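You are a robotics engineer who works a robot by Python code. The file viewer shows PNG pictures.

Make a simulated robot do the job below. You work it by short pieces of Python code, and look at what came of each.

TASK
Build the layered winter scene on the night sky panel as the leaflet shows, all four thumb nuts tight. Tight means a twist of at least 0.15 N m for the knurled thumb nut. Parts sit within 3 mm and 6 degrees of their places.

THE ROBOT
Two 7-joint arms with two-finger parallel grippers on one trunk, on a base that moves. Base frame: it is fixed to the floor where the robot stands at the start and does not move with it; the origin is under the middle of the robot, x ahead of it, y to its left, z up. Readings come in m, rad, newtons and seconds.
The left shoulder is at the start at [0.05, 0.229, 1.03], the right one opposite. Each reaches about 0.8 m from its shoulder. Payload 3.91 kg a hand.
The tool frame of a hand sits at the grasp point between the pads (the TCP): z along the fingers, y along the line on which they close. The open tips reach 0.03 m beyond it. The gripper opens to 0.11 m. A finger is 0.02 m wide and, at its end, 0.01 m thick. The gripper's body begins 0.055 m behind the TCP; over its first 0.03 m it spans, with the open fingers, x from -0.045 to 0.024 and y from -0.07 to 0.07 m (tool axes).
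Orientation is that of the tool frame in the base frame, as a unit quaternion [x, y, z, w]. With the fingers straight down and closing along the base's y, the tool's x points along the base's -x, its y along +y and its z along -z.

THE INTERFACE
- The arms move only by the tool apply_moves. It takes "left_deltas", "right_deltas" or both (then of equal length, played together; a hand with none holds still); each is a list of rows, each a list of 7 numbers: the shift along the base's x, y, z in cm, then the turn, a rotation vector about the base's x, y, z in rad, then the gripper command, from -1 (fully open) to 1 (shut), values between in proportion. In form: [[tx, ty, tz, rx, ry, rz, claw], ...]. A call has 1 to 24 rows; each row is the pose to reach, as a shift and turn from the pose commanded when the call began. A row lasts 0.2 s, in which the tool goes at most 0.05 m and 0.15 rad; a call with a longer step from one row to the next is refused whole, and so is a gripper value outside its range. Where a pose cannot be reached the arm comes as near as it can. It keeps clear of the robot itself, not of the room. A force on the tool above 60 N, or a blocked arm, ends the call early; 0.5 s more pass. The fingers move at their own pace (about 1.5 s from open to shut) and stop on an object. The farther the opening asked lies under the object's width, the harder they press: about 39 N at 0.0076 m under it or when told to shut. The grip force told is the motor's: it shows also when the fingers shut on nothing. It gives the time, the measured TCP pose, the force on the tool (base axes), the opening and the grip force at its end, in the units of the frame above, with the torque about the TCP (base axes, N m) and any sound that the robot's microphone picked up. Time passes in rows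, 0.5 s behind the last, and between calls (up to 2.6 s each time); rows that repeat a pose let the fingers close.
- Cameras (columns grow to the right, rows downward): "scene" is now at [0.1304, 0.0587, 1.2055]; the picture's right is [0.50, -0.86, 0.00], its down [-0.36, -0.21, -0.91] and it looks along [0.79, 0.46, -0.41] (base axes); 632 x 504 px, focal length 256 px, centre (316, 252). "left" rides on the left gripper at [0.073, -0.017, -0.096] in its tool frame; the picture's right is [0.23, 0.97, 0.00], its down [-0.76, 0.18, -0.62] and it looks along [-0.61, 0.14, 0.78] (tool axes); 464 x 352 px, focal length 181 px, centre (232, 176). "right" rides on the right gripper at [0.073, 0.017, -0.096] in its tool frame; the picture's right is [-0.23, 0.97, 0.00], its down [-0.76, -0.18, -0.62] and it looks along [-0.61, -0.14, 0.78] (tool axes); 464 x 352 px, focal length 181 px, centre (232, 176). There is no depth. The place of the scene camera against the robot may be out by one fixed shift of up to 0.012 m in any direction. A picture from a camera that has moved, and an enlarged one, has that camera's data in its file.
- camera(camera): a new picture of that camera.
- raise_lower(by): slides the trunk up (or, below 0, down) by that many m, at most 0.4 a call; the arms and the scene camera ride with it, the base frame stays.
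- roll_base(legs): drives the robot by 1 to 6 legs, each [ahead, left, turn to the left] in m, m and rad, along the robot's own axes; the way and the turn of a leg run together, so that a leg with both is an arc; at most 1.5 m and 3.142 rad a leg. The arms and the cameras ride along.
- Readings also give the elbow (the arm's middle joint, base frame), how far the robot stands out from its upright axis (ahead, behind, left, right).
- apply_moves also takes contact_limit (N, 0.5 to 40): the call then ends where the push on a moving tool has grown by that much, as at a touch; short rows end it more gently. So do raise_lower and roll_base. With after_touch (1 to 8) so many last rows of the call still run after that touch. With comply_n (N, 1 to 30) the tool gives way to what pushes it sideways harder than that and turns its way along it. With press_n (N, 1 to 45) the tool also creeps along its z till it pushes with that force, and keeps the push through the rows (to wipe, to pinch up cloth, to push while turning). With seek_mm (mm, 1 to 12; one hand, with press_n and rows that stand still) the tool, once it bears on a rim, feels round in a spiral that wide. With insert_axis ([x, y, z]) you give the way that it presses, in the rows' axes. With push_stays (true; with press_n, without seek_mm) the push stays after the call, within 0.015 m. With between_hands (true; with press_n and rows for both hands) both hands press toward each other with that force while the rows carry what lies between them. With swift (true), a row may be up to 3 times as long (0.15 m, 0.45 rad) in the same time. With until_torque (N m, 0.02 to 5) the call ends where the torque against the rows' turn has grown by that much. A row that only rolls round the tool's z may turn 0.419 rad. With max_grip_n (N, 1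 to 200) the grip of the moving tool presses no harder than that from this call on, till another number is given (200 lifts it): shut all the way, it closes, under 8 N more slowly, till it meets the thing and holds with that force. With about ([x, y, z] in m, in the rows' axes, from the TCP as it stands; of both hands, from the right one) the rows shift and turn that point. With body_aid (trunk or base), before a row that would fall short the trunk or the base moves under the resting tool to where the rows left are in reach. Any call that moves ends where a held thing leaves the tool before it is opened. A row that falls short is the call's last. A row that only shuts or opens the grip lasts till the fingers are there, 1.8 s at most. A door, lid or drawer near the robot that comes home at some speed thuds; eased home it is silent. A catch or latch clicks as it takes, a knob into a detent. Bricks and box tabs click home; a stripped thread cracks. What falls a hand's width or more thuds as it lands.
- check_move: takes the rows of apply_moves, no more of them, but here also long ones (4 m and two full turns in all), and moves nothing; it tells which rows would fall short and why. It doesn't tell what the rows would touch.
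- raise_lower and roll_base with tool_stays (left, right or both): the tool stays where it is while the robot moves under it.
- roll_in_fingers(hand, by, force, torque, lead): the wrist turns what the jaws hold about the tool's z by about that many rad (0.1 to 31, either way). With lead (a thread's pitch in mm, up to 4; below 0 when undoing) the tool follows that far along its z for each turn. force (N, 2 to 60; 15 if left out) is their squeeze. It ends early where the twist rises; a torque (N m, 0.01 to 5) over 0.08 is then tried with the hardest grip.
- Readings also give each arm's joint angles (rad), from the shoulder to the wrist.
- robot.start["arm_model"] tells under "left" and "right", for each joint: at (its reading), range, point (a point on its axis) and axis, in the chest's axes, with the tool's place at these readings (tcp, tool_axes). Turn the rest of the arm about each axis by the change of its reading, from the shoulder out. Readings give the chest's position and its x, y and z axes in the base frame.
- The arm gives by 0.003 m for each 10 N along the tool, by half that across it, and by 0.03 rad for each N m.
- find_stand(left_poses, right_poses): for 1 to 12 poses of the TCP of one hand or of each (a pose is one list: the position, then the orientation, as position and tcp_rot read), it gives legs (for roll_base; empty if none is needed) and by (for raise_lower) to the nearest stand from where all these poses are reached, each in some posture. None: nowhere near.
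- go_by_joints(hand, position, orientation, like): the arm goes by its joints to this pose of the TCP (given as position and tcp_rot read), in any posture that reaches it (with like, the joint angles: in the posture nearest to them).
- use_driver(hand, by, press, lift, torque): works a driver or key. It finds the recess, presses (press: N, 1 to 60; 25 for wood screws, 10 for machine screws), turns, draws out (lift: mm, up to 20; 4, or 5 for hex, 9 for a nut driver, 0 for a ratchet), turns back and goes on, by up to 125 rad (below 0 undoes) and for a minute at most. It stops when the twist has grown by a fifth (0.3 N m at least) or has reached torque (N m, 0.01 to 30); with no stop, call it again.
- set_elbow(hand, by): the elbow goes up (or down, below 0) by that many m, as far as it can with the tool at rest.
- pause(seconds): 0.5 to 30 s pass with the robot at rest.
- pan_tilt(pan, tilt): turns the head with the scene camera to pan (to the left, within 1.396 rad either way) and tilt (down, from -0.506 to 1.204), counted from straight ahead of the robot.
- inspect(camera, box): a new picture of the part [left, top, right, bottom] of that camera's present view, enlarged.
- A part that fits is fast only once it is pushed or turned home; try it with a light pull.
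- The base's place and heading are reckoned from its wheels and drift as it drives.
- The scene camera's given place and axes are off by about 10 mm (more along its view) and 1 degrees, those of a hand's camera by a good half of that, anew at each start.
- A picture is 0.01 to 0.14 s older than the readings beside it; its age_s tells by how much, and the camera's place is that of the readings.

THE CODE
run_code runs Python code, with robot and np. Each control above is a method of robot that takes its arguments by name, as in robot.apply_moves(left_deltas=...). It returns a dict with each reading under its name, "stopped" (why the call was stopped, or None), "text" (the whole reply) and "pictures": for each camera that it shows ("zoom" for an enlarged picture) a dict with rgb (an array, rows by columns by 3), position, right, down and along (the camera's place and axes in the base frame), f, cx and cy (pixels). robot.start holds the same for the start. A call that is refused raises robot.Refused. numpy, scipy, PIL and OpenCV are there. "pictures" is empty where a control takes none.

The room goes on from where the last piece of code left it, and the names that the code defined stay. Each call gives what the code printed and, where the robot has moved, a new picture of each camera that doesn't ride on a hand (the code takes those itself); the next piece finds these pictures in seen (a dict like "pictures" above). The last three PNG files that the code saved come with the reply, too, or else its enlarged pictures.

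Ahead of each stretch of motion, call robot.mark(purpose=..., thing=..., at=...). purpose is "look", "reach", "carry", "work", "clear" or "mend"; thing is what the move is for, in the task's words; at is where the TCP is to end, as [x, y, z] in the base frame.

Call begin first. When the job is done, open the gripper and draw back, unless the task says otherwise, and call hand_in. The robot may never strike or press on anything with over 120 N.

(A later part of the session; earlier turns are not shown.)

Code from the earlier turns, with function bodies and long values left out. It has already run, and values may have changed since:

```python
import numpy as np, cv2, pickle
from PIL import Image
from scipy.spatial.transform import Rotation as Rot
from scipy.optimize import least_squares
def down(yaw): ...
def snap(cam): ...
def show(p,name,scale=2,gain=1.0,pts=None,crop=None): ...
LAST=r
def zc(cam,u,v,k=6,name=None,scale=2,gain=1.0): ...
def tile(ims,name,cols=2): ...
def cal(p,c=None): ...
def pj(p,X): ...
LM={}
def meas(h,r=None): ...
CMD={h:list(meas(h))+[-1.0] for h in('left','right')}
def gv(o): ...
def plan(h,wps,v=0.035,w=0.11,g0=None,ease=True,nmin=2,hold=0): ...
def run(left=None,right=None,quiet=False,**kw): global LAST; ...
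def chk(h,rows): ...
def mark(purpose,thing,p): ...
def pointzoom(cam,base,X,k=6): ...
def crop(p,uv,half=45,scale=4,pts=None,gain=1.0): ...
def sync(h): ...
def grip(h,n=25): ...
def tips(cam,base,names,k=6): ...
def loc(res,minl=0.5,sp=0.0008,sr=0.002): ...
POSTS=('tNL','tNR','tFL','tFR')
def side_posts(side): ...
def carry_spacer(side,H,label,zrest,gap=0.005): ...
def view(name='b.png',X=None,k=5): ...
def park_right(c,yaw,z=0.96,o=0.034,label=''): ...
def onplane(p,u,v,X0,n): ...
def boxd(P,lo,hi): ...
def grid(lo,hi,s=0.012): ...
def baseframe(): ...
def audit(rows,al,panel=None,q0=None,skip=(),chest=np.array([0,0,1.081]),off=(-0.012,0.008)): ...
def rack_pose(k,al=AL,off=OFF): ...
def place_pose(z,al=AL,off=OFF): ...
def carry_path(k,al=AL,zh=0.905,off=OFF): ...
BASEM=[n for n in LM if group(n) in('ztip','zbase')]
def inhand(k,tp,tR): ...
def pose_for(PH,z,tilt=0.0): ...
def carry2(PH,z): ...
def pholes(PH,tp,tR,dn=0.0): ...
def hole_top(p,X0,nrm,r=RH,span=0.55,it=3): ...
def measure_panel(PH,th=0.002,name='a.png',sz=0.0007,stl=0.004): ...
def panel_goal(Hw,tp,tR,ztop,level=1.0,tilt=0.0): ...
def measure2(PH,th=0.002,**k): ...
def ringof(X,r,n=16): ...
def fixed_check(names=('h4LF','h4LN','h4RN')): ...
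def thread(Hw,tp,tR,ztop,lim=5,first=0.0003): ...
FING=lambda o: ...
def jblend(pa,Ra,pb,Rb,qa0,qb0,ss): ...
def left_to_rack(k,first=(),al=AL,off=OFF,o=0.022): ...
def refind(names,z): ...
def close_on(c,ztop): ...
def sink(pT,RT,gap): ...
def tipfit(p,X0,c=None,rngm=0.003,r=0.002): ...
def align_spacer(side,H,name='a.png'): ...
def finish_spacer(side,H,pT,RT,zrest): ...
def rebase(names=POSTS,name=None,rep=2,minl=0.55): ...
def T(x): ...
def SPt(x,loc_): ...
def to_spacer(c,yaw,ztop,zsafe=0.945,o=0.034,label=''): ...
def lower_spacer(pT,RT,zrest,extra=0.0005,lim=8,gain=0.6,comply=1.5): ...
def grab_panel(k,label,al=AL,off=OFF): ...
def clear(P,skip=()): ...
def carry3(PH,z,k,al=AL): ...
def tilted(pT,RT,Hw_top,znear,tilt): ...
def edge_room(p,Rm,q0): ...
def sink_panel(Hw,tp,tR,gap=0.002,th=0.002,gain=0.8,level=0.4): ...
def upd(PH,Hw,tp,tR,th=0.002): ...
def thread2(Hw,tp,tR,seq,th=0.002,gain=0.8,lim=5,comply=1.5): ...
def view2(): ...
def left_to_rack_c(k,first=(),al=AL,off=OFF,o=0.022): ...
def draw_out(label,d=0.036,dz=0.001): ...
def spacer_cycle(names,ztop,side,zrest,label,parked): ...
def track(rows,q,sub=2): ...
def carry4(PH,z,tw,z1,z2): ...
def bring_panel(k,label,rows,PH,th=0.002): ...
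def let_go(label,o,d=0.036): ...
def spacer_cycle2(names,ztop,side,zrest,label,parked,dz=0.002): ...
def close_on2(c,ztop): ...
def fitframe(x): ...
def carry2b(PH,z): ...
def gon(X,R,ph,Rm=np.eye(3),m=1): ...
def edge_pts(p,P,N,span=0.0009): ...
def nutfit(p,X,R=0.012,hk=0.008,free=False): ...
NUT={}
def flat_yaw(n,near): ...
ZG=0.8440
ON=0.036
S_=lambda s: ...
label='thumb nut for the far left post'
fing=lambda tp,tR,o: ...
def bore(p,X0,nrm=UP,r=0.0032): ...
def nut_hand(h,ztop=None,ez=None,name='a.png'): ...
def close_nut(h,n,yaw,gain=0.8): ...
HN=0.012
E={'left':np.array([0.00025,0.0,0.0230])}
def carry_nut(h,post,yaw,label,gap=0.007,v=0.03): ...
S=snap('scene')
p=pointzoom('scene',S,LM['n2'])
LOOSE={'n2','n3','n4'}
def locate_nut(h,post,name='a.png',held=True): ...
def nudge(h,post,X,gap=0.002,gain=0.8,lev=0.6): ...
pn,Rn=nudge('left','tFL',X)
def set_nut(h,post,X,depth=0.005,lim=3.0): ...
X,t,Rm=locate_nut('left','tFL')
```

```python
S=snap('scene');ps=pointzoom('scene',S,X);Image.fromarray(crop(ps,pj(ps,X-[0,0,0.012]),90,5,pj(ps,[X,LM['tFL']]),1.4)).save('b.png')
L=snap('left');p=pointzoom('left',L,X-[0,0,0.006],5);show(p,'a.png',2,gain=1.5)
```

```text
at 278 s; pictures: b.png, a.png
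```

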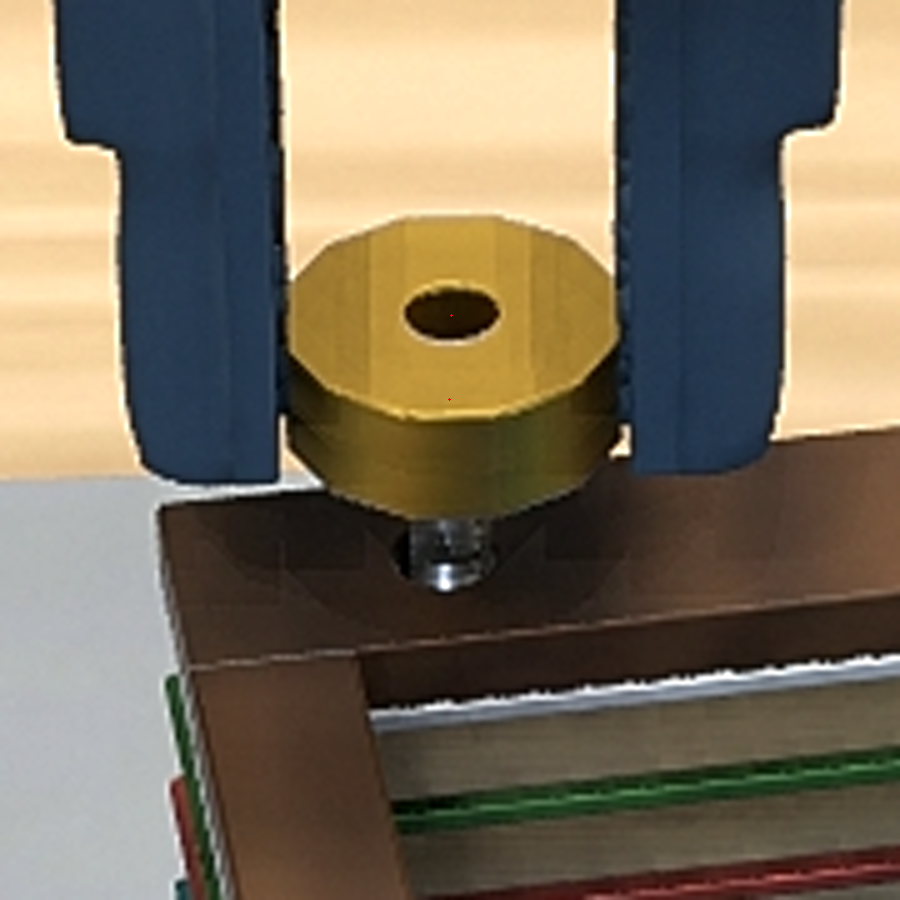

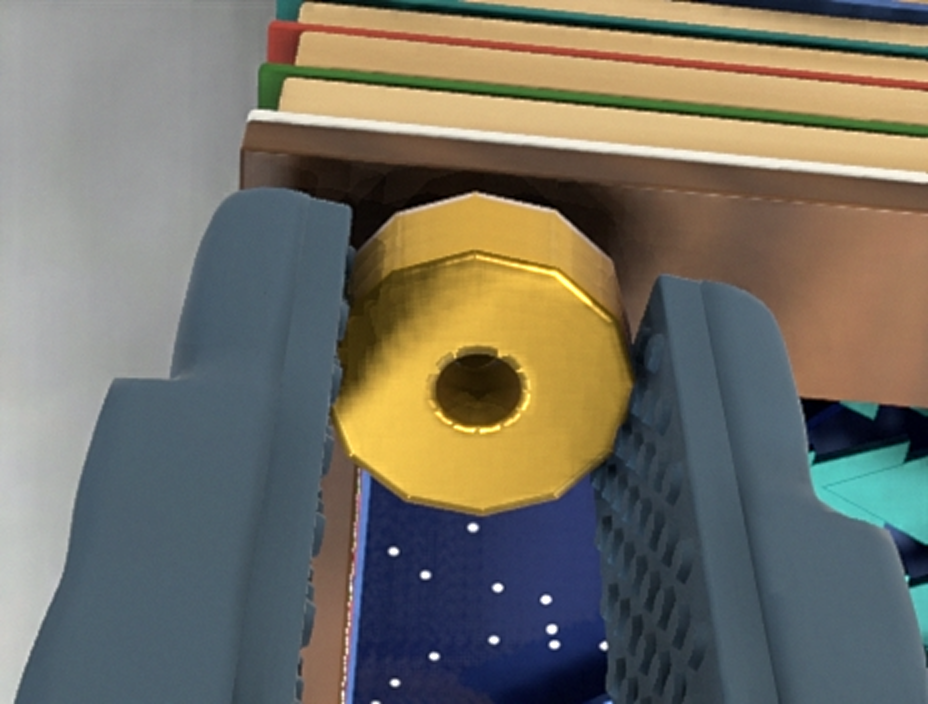

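```python
t,Rm,_=CMD['left'];d=(LM['tFL']-X)*[0.4,0.4,0]
r=run(left=[(t+d-[0,0,0.001*k],Rm,1.0) for k in range(1,5)],contact_limit=3.0,comply_n=1.5)
X,t,Rm=locate_nut('left','tFL')
```

```text
left p [0.5772 0.0009 0.9232] err mm [-0.7 -0.7  0.4] rot mrad [ 3.  -3.1 -4. ] F [-1.5  0.2  0.2] T [ 0.    0.03 -0.03] open 0.023 18.5 elbow [0.359 0.201 1.061] q [ 1.49 -0.02 -1.24  0.83 -1.86  1.76  0.82]
t 279.3 chest [ 0.0011 -0.0007  1.081 ] stopped None
  | left joints allow a turn about the tool's z of: [3.84, -2.269]
  | stops so far: 1
in hand [-0.08  0.15 23.  ] inl 0.67 0.86 [('tFR', 0.92), ('n2', 0.81), ('n4', 0.85)] res [-1.1  1.9 -2.6 -0.1  1.7 -0.1  0.2 -0.9  0.   0.2  0.2 -0.4  0.7 -0.3]
nut top - tip: cam [ 0.79 -0.4   2.66] reading [-0.5  -0.78  3.39] fit [ 0.13 -0.16  3.35] sd [0.16 0.11 0.12 1.02 2.22 0.96] tilt [ 0.5 -1.6]
at 279 s; pictures: scene, a.png
```

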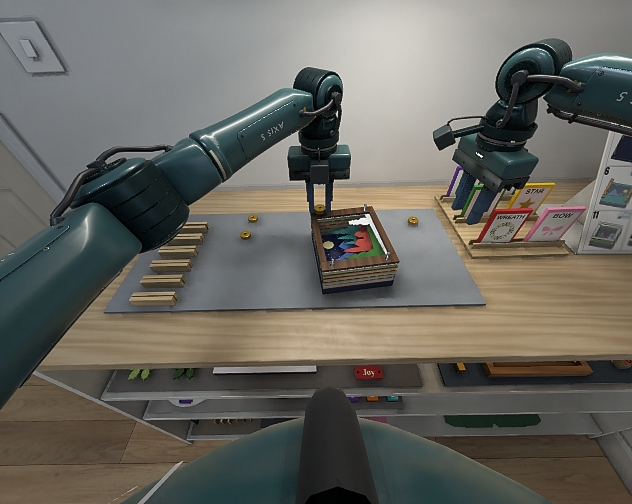

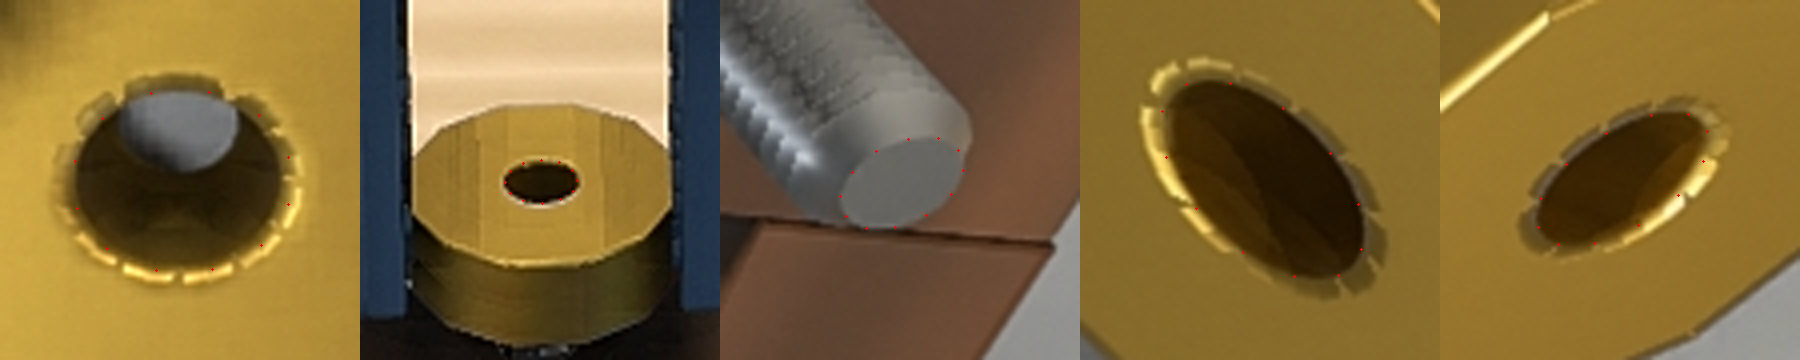

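```python
t,Rm,_=CMD['left']
r=run(left=[(t-[0.0002,0,0.001*k],Rm,1.0) for k in range(1,7)],contact_limit=3.0,comply_n=1.5)
X,t,Rm=locate_nut('left','tFL')
S=snap('scene');ps=pointzoom('scene',S,X);Image.fromarray(crop(ps,pj(ps,X-[0,0,0.012]),90,5,pj(ps,[X,LM['tFL']]),1.4)).save('b.png')
```

```text
left p [0.5772 0.0009 0.9232] err mm [0. 0. 0.] rot mrad [0. 0. 0.] F [ 0.4  0.7 -0.4] T [ 0.01 -0.02  0.01] open 0.023 18.5 elbow [0.359 0.201 1.061] q [ 1.49 -0.02 -1.24  0.83 -1.86  1.76  0.82]
t 280.2 chest [ 0.0011 -0.0007  1.0809] stopped stopped in row 2 (left hand): the force on the tool changed by as much as was asked; the commanded pose now lies on the row's line, as far along as the tool got
  | left joints allow a turn about the tool's z of: [3.84, -2.269]
  | stops so far: 1
  | stopped in row 2 (left hand): the force on the tool changed by as much as was asked; the commanded pose now lies on the row's line, as far along as the tool got
in hand [ 0.13 -0.02 23.  ] inl 0.62 0.82 [('tFR', 0.9), ('n2', 0.85), ('n4', 0.82)] res [-1.2  1.8 -2.7 -0.2  1.4 -0.1  0.5 -0.7 -0.   0.2  0.1 -0.2  0.4 -0.3]
nut top - tip: cam [ 0.91 -0.22  2.73] reading [-0.29 -0.61  3.39] fit [ 0.23 -0.14  3.26] sd [0.16 0.11 0.12 1.02 2.23 0.96] tilt [ 2.2 -1. ]
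at 280 s; pictures: scene, a.png, b.png
```

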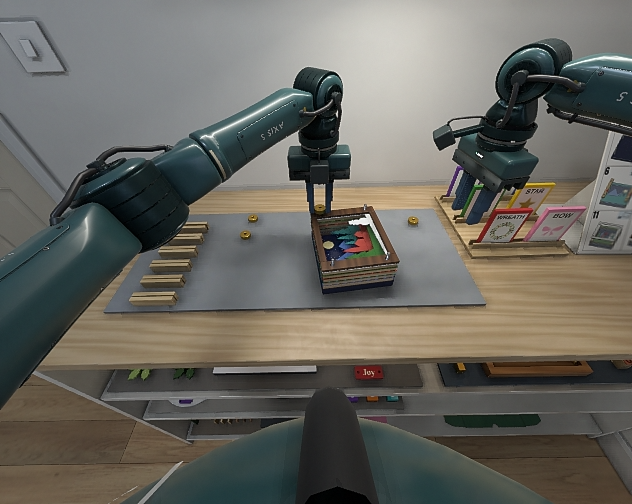

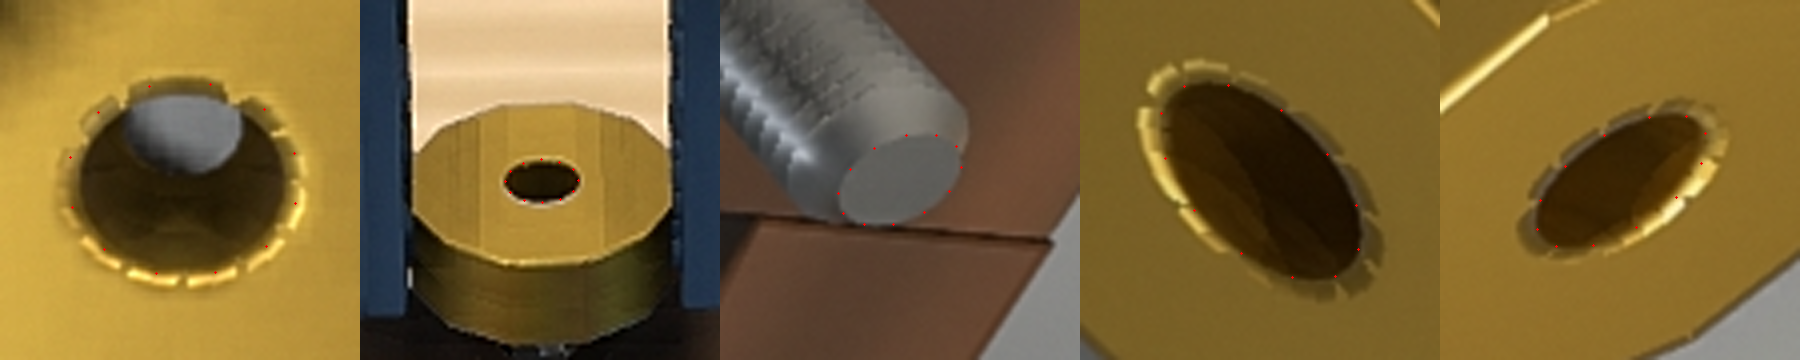

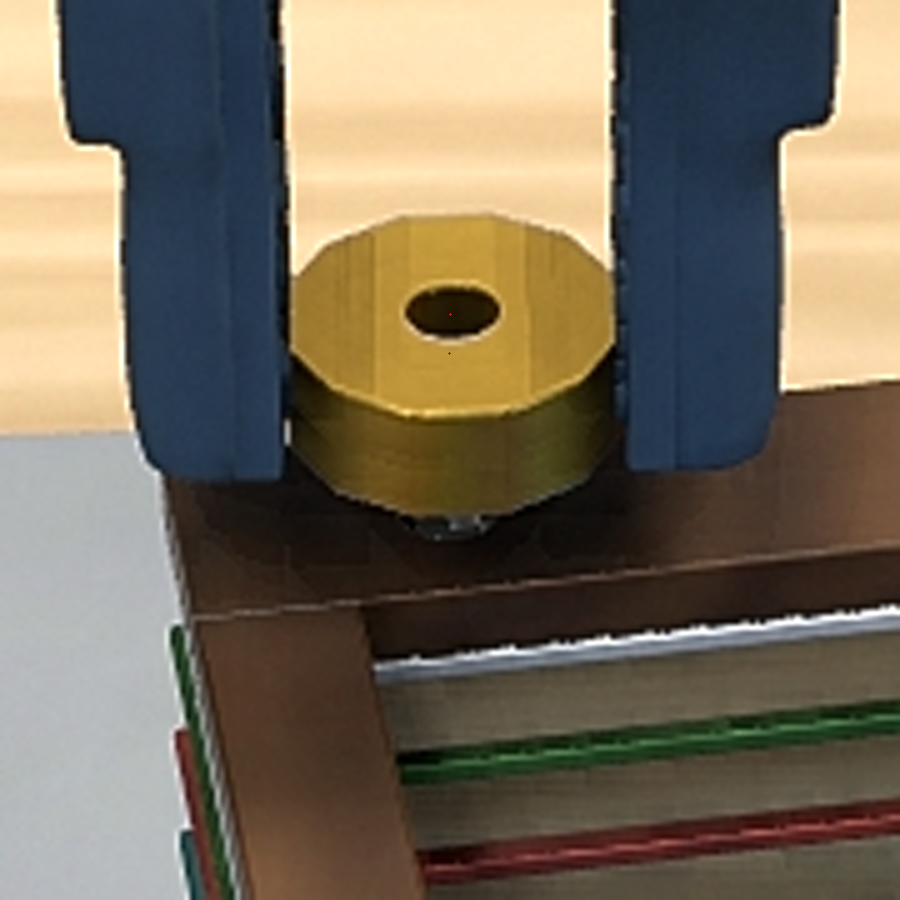

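```python
mark('work',label,t-[0,0,0.005])
r=robot.roll_in_fingers(hand='left',by=6.28,force=15,torque=0.25,lead=1.0);LAST=r;CMD['left'][2]=gv(r['left_opening'])
print(r['text'])
tp,tR,L=sync('left');print(tp,np.degrees(np.arctan2(tR[1,0],tR[0,0])))
S=snap('scene');ps=pointzoom('scene',S,X);Image.fromarray(crop(ps,pj(ps,X-[0,0,0.012]),90,5,pj(ps,[X,LM['tFL']]),1.4)).save('b.png')
p=pointzoom('left',L,X-[0,0,0.006],5);show(p,'a.png',2,gain=1.5)
```

```text
time_s: 297.4
left_position: [0.8095, 0.3424, 0.9224]
left_tcp_rot: [-0.204, 0.979, -0.001, 0.005]
left_contact_force: [0.8, -0.8, 0.3]
left_mean force: [-0.08, -0.29, -0.08]
left_wrist_torque: [-0.05, 0.0, -0.02]
left_opening: 0.0366
left_finger_force: 0.0
left_joint angles: [1.578, 0.003, -1.449, 0.843, -1.649, 1.656, -2.3]
left_elbow: [0.5272, 0.4485, 1.0846]
right_position: [0.849, 0.0698, 0.9554]
right_tcp_rot: [0.462, 0.887, -0.001, 0.001]
right_contact_force: [0.3, 0.2, -0.2]
right_mean force: [0.11, -0.05, 0.03]
right_wrist_torque: [0.01, 0.0, 0.02]
right_opening: 0.0341
right_finger_force: 0.0
right_joint angles: [1.78, 0.84, -1.669, 1.562, -1.435, 1.632, -1.056]
right_elbow: [0.7022, -0.1893, 1.127]
trunk travel left (down, up): [-0.301, 0.202]
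robot x, y, heading: [0.2813, 0.1139, 0.403]
stands out: [0.624, 0.295, 0.295, 0.511]
chest position: [0.281, 0.1131, 1.0809]
chest axes: [[0.9188, 0.3947, 0.0], [-0.3947, 0.9188, 0.0], [0.0, 0.0, 1.0]]
head pan, tilt: [0.0, 0.798]
stops so far: 1
fingers rolled: 6.283
strokes: 3
[0.5791 0.0019 0.9219] -179.59269834751768
at 297 s; pictures: scene, b.png, a.png
```

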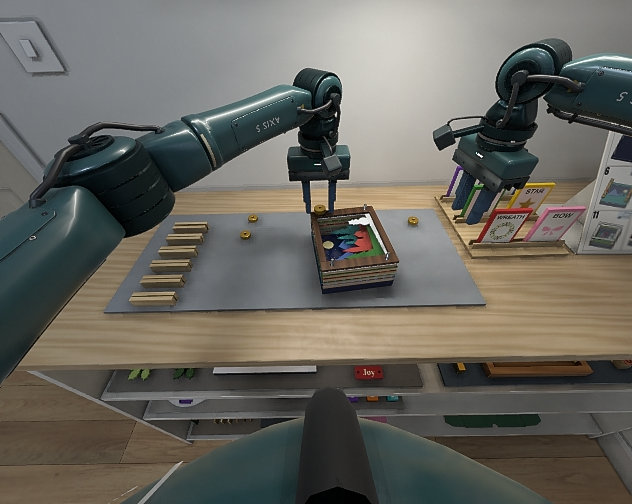

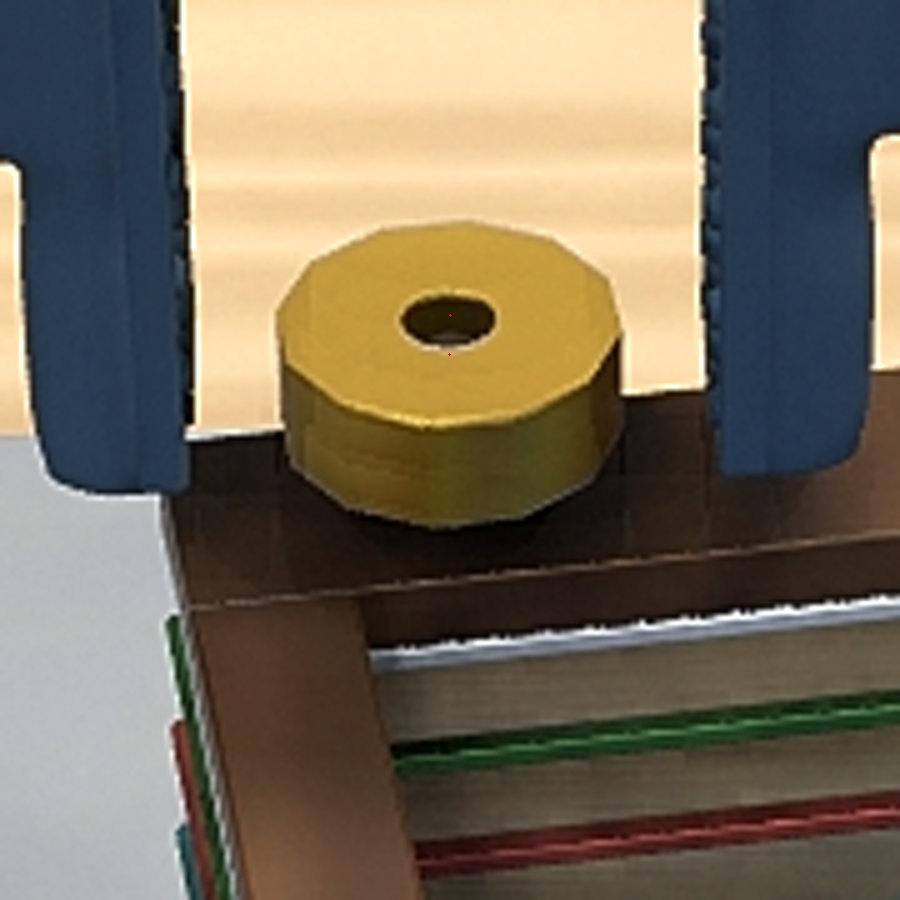

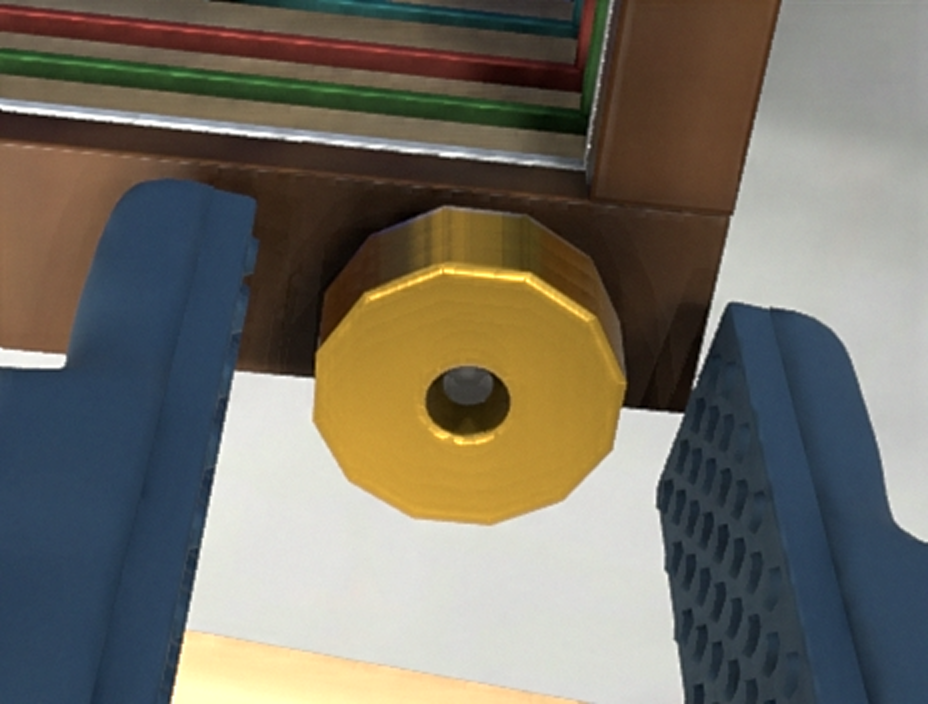

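```python
def nut_height(post,guess=0.002,others=None,name=None):
    if others: rebase(others)
    S=snap('scene');X0=LM[post]+[0,0,guess];ps=pointzoom('scene',S,X0);a=nutfit(ps,X0,R=0.01225,hk=0.009);cam=cal(ps)['position'];d=a['X']-cam
    k=np.dot((LM[post]-cam)[:2],d[:2])/np.dot(d[:2],d[:2]);P=cam+k*d
    print(post,'nut top - tip mm',((P-LM[post])*1000).round(2),'phase',round(np.degrees(a['ph']),1),'R',round(a['R']*k*1000,2),'hk',round(a['hk']*k*1000,2))
    if name: Image.fromarray(crop(ps,a and pj(ps,P-[0,0,0.008]),70,6,pj(ps,np.vstack([gon(a['X'],a['R'],a['ph']),[a['X']]])),1.4)).save(name)
    return P[2]-LM[post][2],a
hh_,a=nut_height('tFL',0.002,['tNL','tNR','tFR'],'a.png')
e,a,p=nut_hand('left',ztop=LM['tFL'][2]+hh_,name='b.png')
```

```text
base moved [0.49 0.58] -4.0 mrad; res {'tNL': [-0.01, 0.04], 'tNR': [0.01, -0.04]}
Traceback (most recent call last):
  File "code125", line 8, in <module>
    hh_,a=nut_height('tFL',0.002,['tNL','tNR','tFR'],'a.png')
          ~~~~~~~~~~^^^^^^^^^^^^^^^^^^^^^^^^^^^^^^^^^^^^^^^^^
  File "code125", line 2, in nut_height
    if others: rebase(others)
               ~~~~~~^^^^^^^^
  File "code61", line 17, in rebase
    assert len(ns)>=3 and e.max()<0.0004
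           ^^^^^^^^^^^^^^^^^^^^^^^^^^^^^
AssertionError
at 297 s; pictures: 1011_zoom.png, 1012_zoom.png, 1013_zoom.png
```

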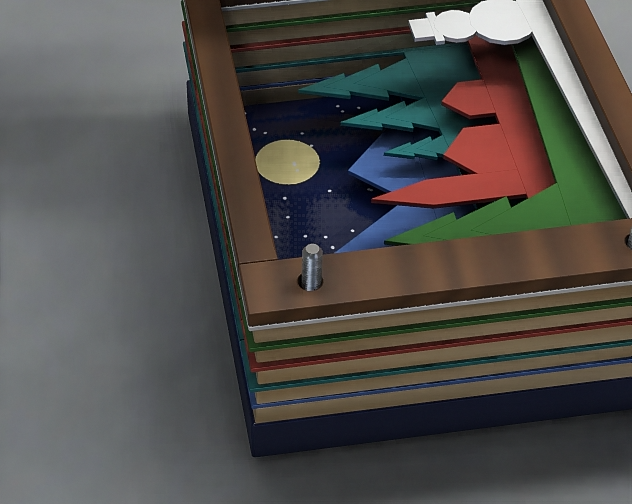

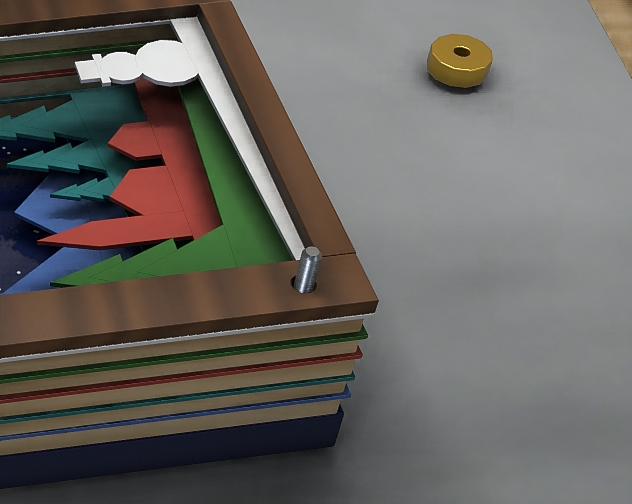

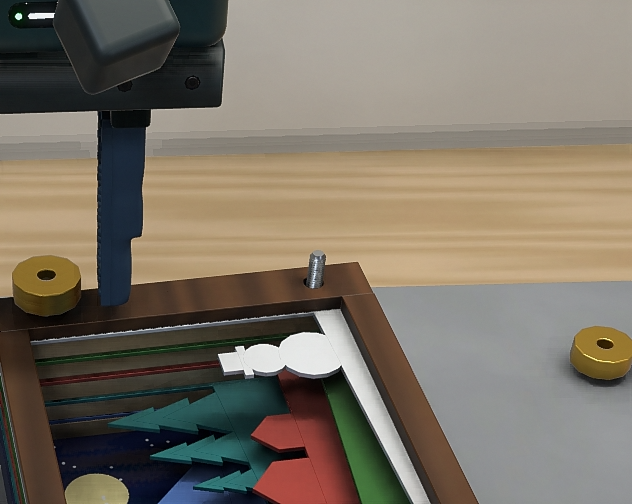

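```python
def rebase2(names,name=None,rep=2,minl=0.45,rngm=0.003):
    S=snap('scene');obs={};ims=[]
    for k in range(rep):
        for n in names:
            p=pointzoom('scene',S,LM[n]);a=tipfit(p,LM[n],rngm=rngm)
            if a['inl']>=minl: obs.setdefault(n,[]).append(a['X'])
            if k==0: ims.append(crop(p,a['uv'],20,9,a['ring']))
    ns=list(obs)
    if name: tile(ims,name,4)
    while True:
        A_=np.array([LM[n] for n in ns]);B_=np.array([np.mean(obs[n],0) for n in ns])
        a=A_-A_.mean(0);b=B_-B_.mean(0);th=np.arctan2((a[:,0]*b[:,1]-a[:,1]*b[:,0]).sum(),(a[:,0]*b[:,0]+a[:,1]*b[:,1]).sum());Rz=Rot.from_euler('z',th).as_matrix()
        res=B_-(a@Rz.T+B_.mean(0));e=np.linalg.norm(res,axis=1)
        if e.max()>0.0003 and len(ns)>2: ns.pop(int(e.argmax()))
        else: break
    print('base moved',((B_.mean(0)-A_.mean(0))*1000).round(2)[:2],round(th*1000,1),'mrad; res',{n:(res[i]*1000).round(2)[:2].tolist() for i,n in enumerate(ns)})
    assert len(ns)>=2 and e.max()<0.0003
    for n in BASEM: LM[n]=Rz@(LM[n]-A_.mean(0))+B_.mean(0)
rebase2(['tNL','tNR','tFR'],'c.png')
hh_,a=nut_height('tFL',0.002,None,'a.png')
e,a,p=nut_hand('left',ztop=LM['tFL'][2]+hh_,name='b.png')
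```

```text
base moved [0.41 0.32] -4.8 mrad; res {'tNL': [-0.0, 0.03], 'tNR': [0.08, -0.02], 'tFR': [-0.07, -0.01]}
tFL nut top - tip mm [0.   0.11 2.2 ] phase 21.6 R 12.18 hk 8.8
nut in tool [ 0.01 -0.04 22.91] inl 0.92 r 3.34
at 297 s; pictures: c.png, a.png, b.png
```

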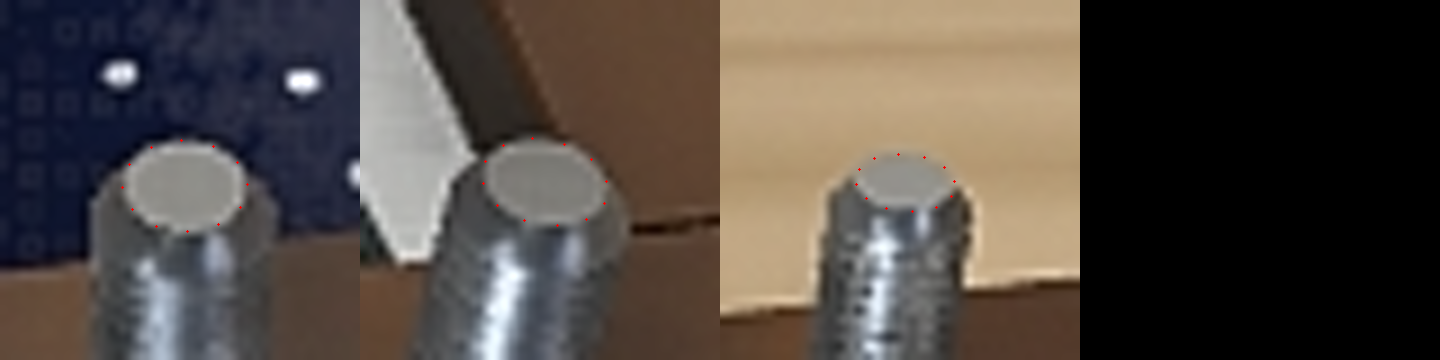

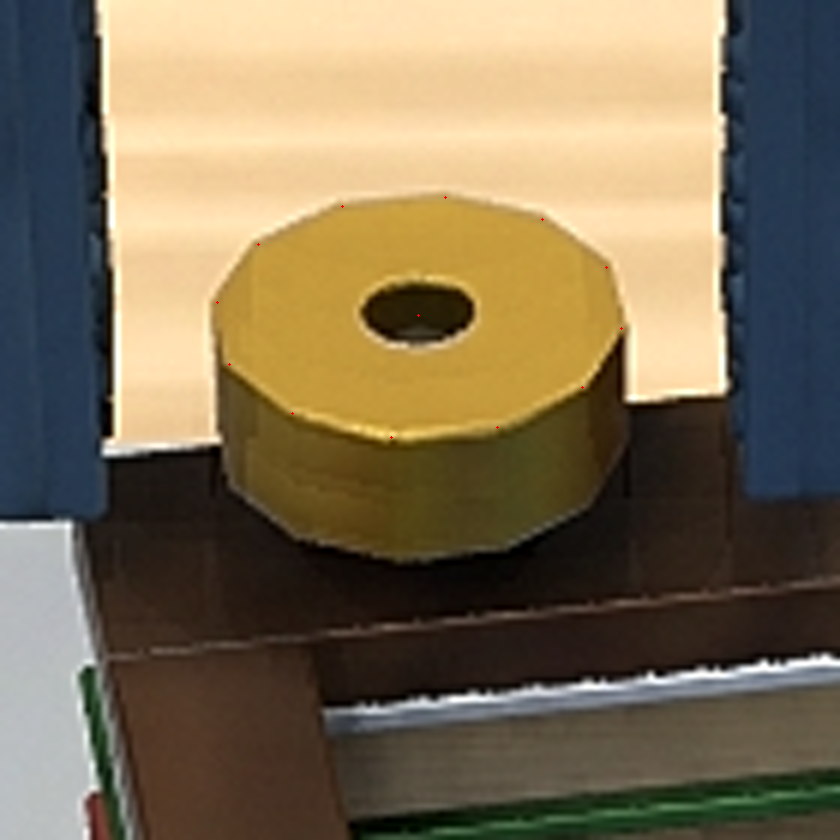

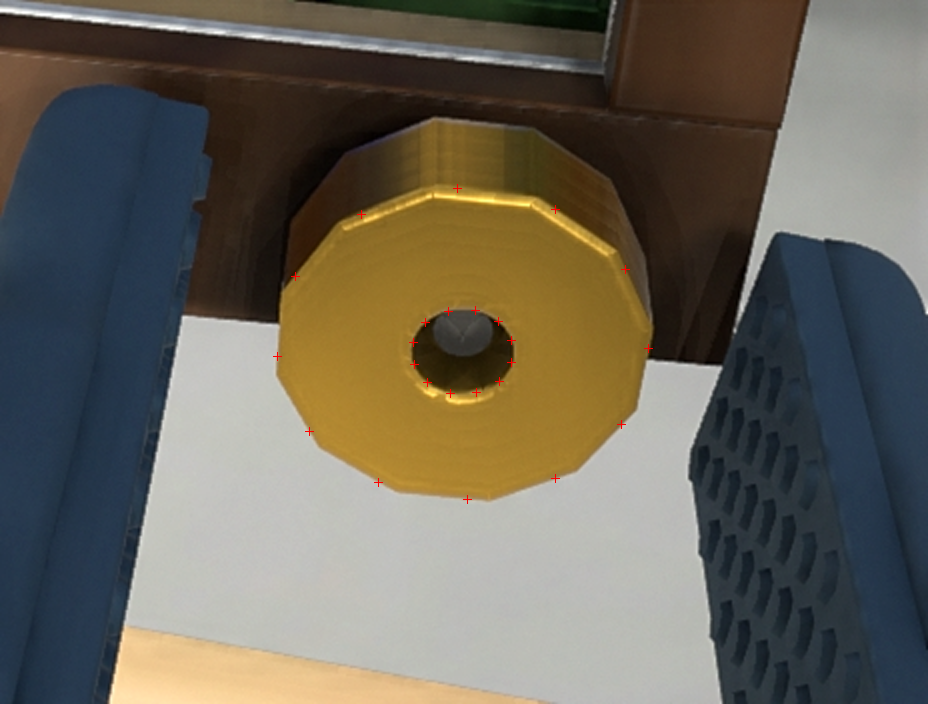

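```python
def brief(r,h):
    base=('right_' if h=='left' else 'left_','trunk travel','robot x','stands out','chest ','head pan')
    print('\n'.join(l for l in r['text'].split('\n') if not l.startswith(base)))
r=robot.roll_in_fingers(hand='left',by=31,force=15,torque=0.25,lead=1.0);LAST=r;CMD['left'][2]=gv(r['left_opening']);brief(r,'left')
tp,tR,L=sync('left');print(tp,np.degrees(np.arctan2(tR[1,0],tR[0,0])))
view()
p=pointzoom('left',L,LM['tFL']-[0,0,0.006],5);show(p,'a.png',2,gain=1.5)
```

```text
time_s: 357.9
left_position: [0.8101, 0.3424, 0.9191]
left_tcp_rot: [0.983, -0.185, 0.004, -0.003]
left_contact_force: [0.4, -0.7, -0.8]
left_mean force: [-0.03, -0.07, -0.11]
left_wrist_torque: [0.0, 0.04, 0.0]
left_opening: 0.0364
left_finger_force: 0.1
left_joint angles: [1.613, 0.003, -1.541, 0.841, -1.569, 1.614, 0.061]
left_elbow: [0.533, 0.4501, 1.0909]
stops so far: 1
fingers rolled: 13.23
strokes: 7
stopped: the twist at the wrist rose to the torque asked for
[0.5799 0.0016 0.9194] -44.40457433417228
at 358 s; pictures: scene, b.png, a.png
```

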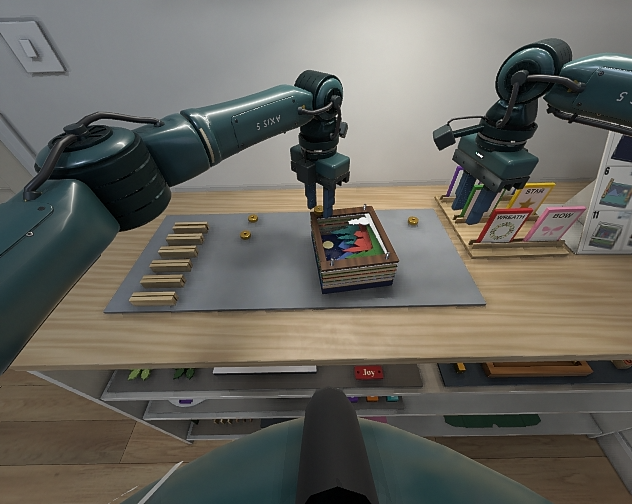

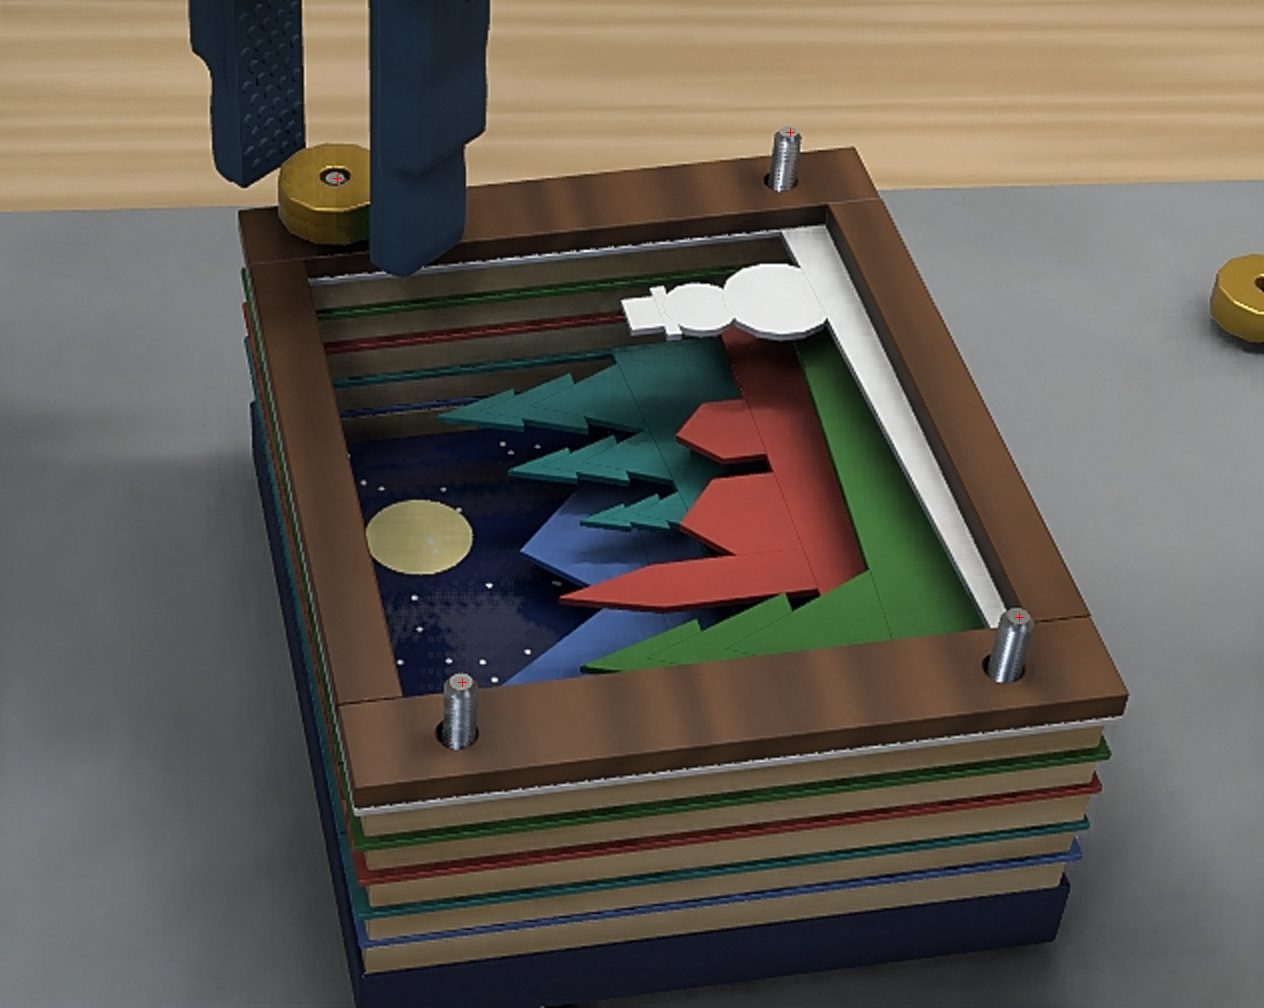

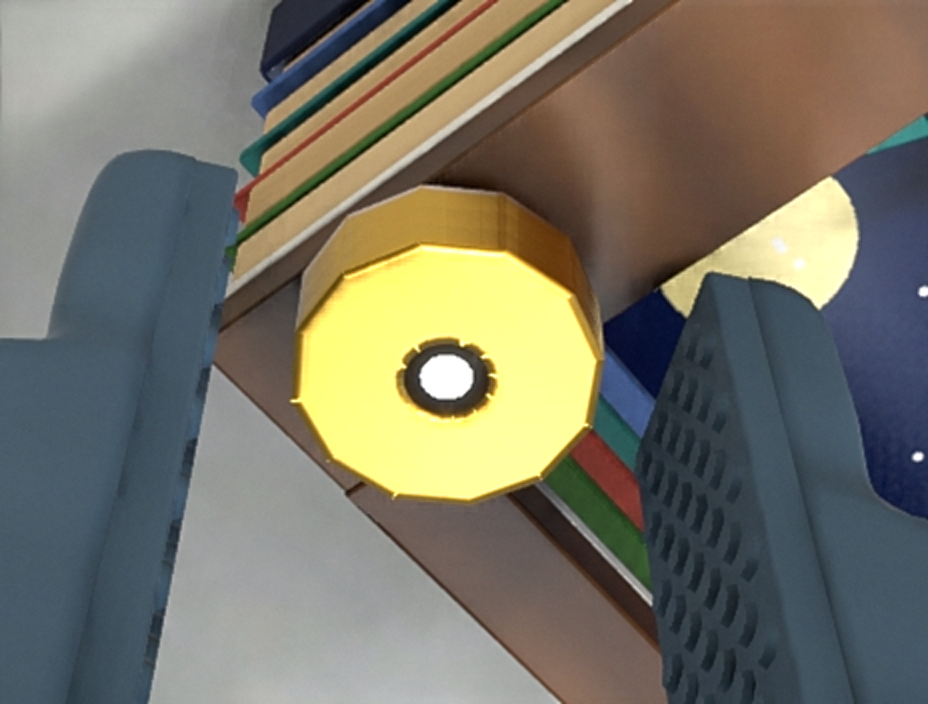

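```python
def sync2(h):
    tp,tR,L=sync(h);pm,Rm=meas(h,LAST);CMD[h][0]=(tp+pm)/2
    CMD[h][1]=Rot.from_rotvec(Rot.from_matrix(Rm@tR.T).as_rotvec()/2).as_matrix()@tR;return CMD[h][0],CMD[h][1]
def yawof(Rm): return np.arctan2(Rm[1,0],Rm[0,0])
rebase2(['tNL','tNR','tFR'])
S=snap('scene')
for n in('n2','n3','n4'):
    a=nutfit(pointzoom('scene',S,LM[n]),LM[n]);print(n,((a['X']-LM[n])*1000).round(2),round(np.degrees(a['ph']),1));NUT[n]=a
p_,R_=sync2('left');y0=yawof(R_);yl=flat_yaw('n3',np.radians(-10));pl_=np.array([*LM['n3'][:2],ZG+0.002]);g=gv(ON)
wl=[(p_+[0,0,0.022],R_,g),(np.array([0.60,0.05,0.945]),down(0.7*y0+0.3*yl),g),(np.array([0.645,0.155,0.905]),down(yl),g),(pl_+[0,0,0.032],down(yl),g),(pl_,down(yl),g)]
p2,R2_=sync2('right');y2=yawof(R2_);yr=flat_yaw('n4',np.radians(-10));pr_=np.array([*LM['n4'][:2],ZG+0.002])
wr_=[(np.array([0.575,-0.245,0.935]),down(0.45*y2+0.55*yr),g),(pr_+[-0.005,0,0.05],down(yr),g),(pr_+[0,0,0.03],down(yr),g),(pr_,down(yr),g)]
rl=plan('left',wl,v=0.02,w=0.12);rr_=plan('right',wr_,v=0.022,w=0.13)
print(np.degrees([yl,yr]),len(rl),len(rr_),chk('left',rl),chk('right',rr_))
```

```text
base moved [0.36 0.23] 1.5 mrad; res {'tNL': [-0.04, 0.04], 'tNR': [0.02, -0.02], 'tFR': [0.02, -0.02]}
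n2 [ 0.01 -0.01  0.  ] 28.0
n3 [0.14 0.11 0.  ] 15.6
n4 [ 0.18 -0.02  0.  ] 1.5
[  0.6332 -13.5064] 16 20 every row is in reach every row is in reach
at 358 s; pictures: scene, 1039_zoom.png, 1040_zoom.png, 1041_zoom.png
```

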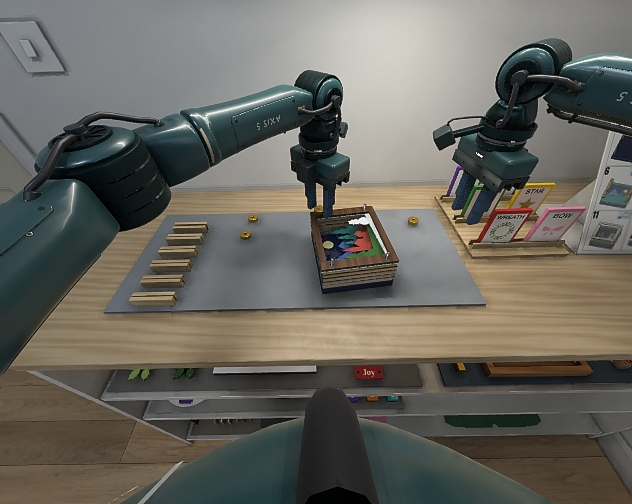

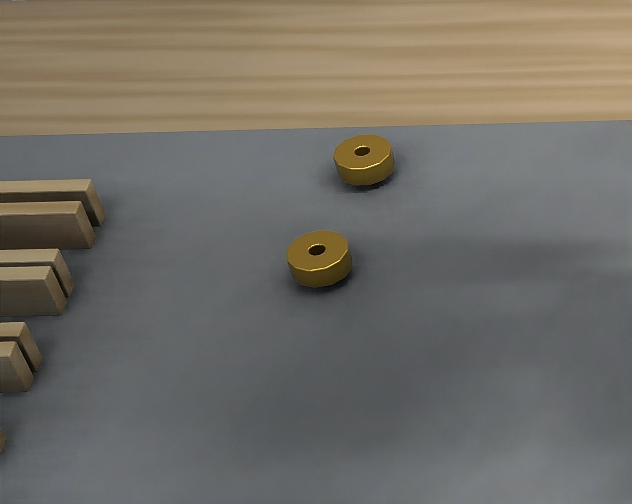

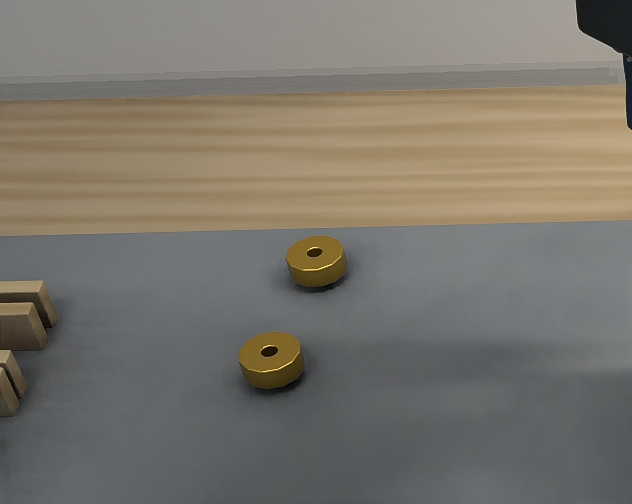

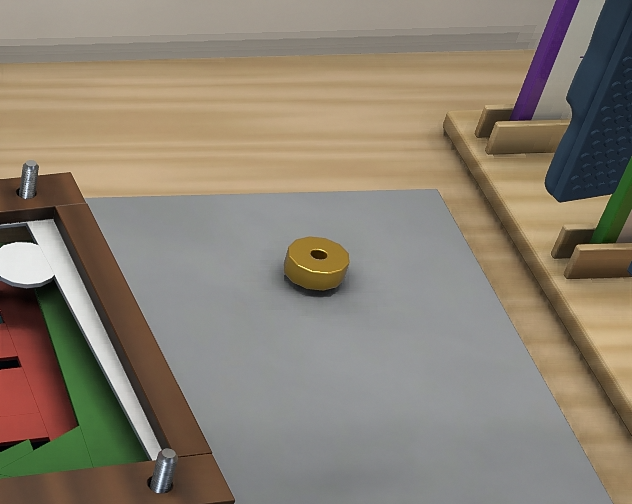

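```python
rl=plan('left',wl,v=0.0155,w=0.10);print(len(rl),len(rr_))
mark('reach','thumb nuts for the two right posts',pr_)
r=run(left=rl,right=rr_);assert not r['stopped']
for h,n,f in(('left','n3','a.png'),('right','n4','b.png')):
    pm,Rm=meas(h,r);print(h,'reading says',(Rm.T@(LM[n]-pm)*1000).round(1))
    e,a,p=nut_hand(h,ztop=LM[n][2],name=f)
L=snap('right');show(L,'c.png',2,pts=pj(L,[LM[n] for n in POSTS]))
```

```text
19 20
left p [0.653  0.1719 0.8468] err mm [-0.5 -1.5  0.8] rot mrad [4.3 1.2 0.4] F [ 0.1  0.3 -0.5] T [-0.01  0.04 -0.02] open 0.0364 0.0 elbow [0.361 0.24  1.06 ] q [ 1.5   0.1  -1.57  0.4  -1.6   1.5   0.31]
right p [ 0.6298 -0.2302  0.8449] err mm [ 0.1  0.1 -1.1] rot mrad [-0.6  4.4  4.2] F [-0.3 -0.5  0.2] T [-0.01  0.01  0.01] open 0.0358 0.1 elbow [ 0.348 -0.322  1.072] q [ 1.56  0.37 -1.75  0.75 -1.44  1.44  0.61]
t 362.3 chest [0.002  0.0009 1.0811] stopped None
  | left joints allow a turn about the tool's z of: [3.316, -2.618]
  | right joints allow a turn about the tool's z of: [2.443, -3.491]
  | stops so far: 1
left reading says [ 0.5 -1.4 25.3]
nut in tool [-6.38  5.73 25.93] inl 0.56 r 2.89
right reading says [ 0.   0.  23.4]
nut in tool [-0.29  0.57 23.3 ] inl 0.79 r 3.85
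at 362 s; pictures: scene, a.png, b.png, c.png
```

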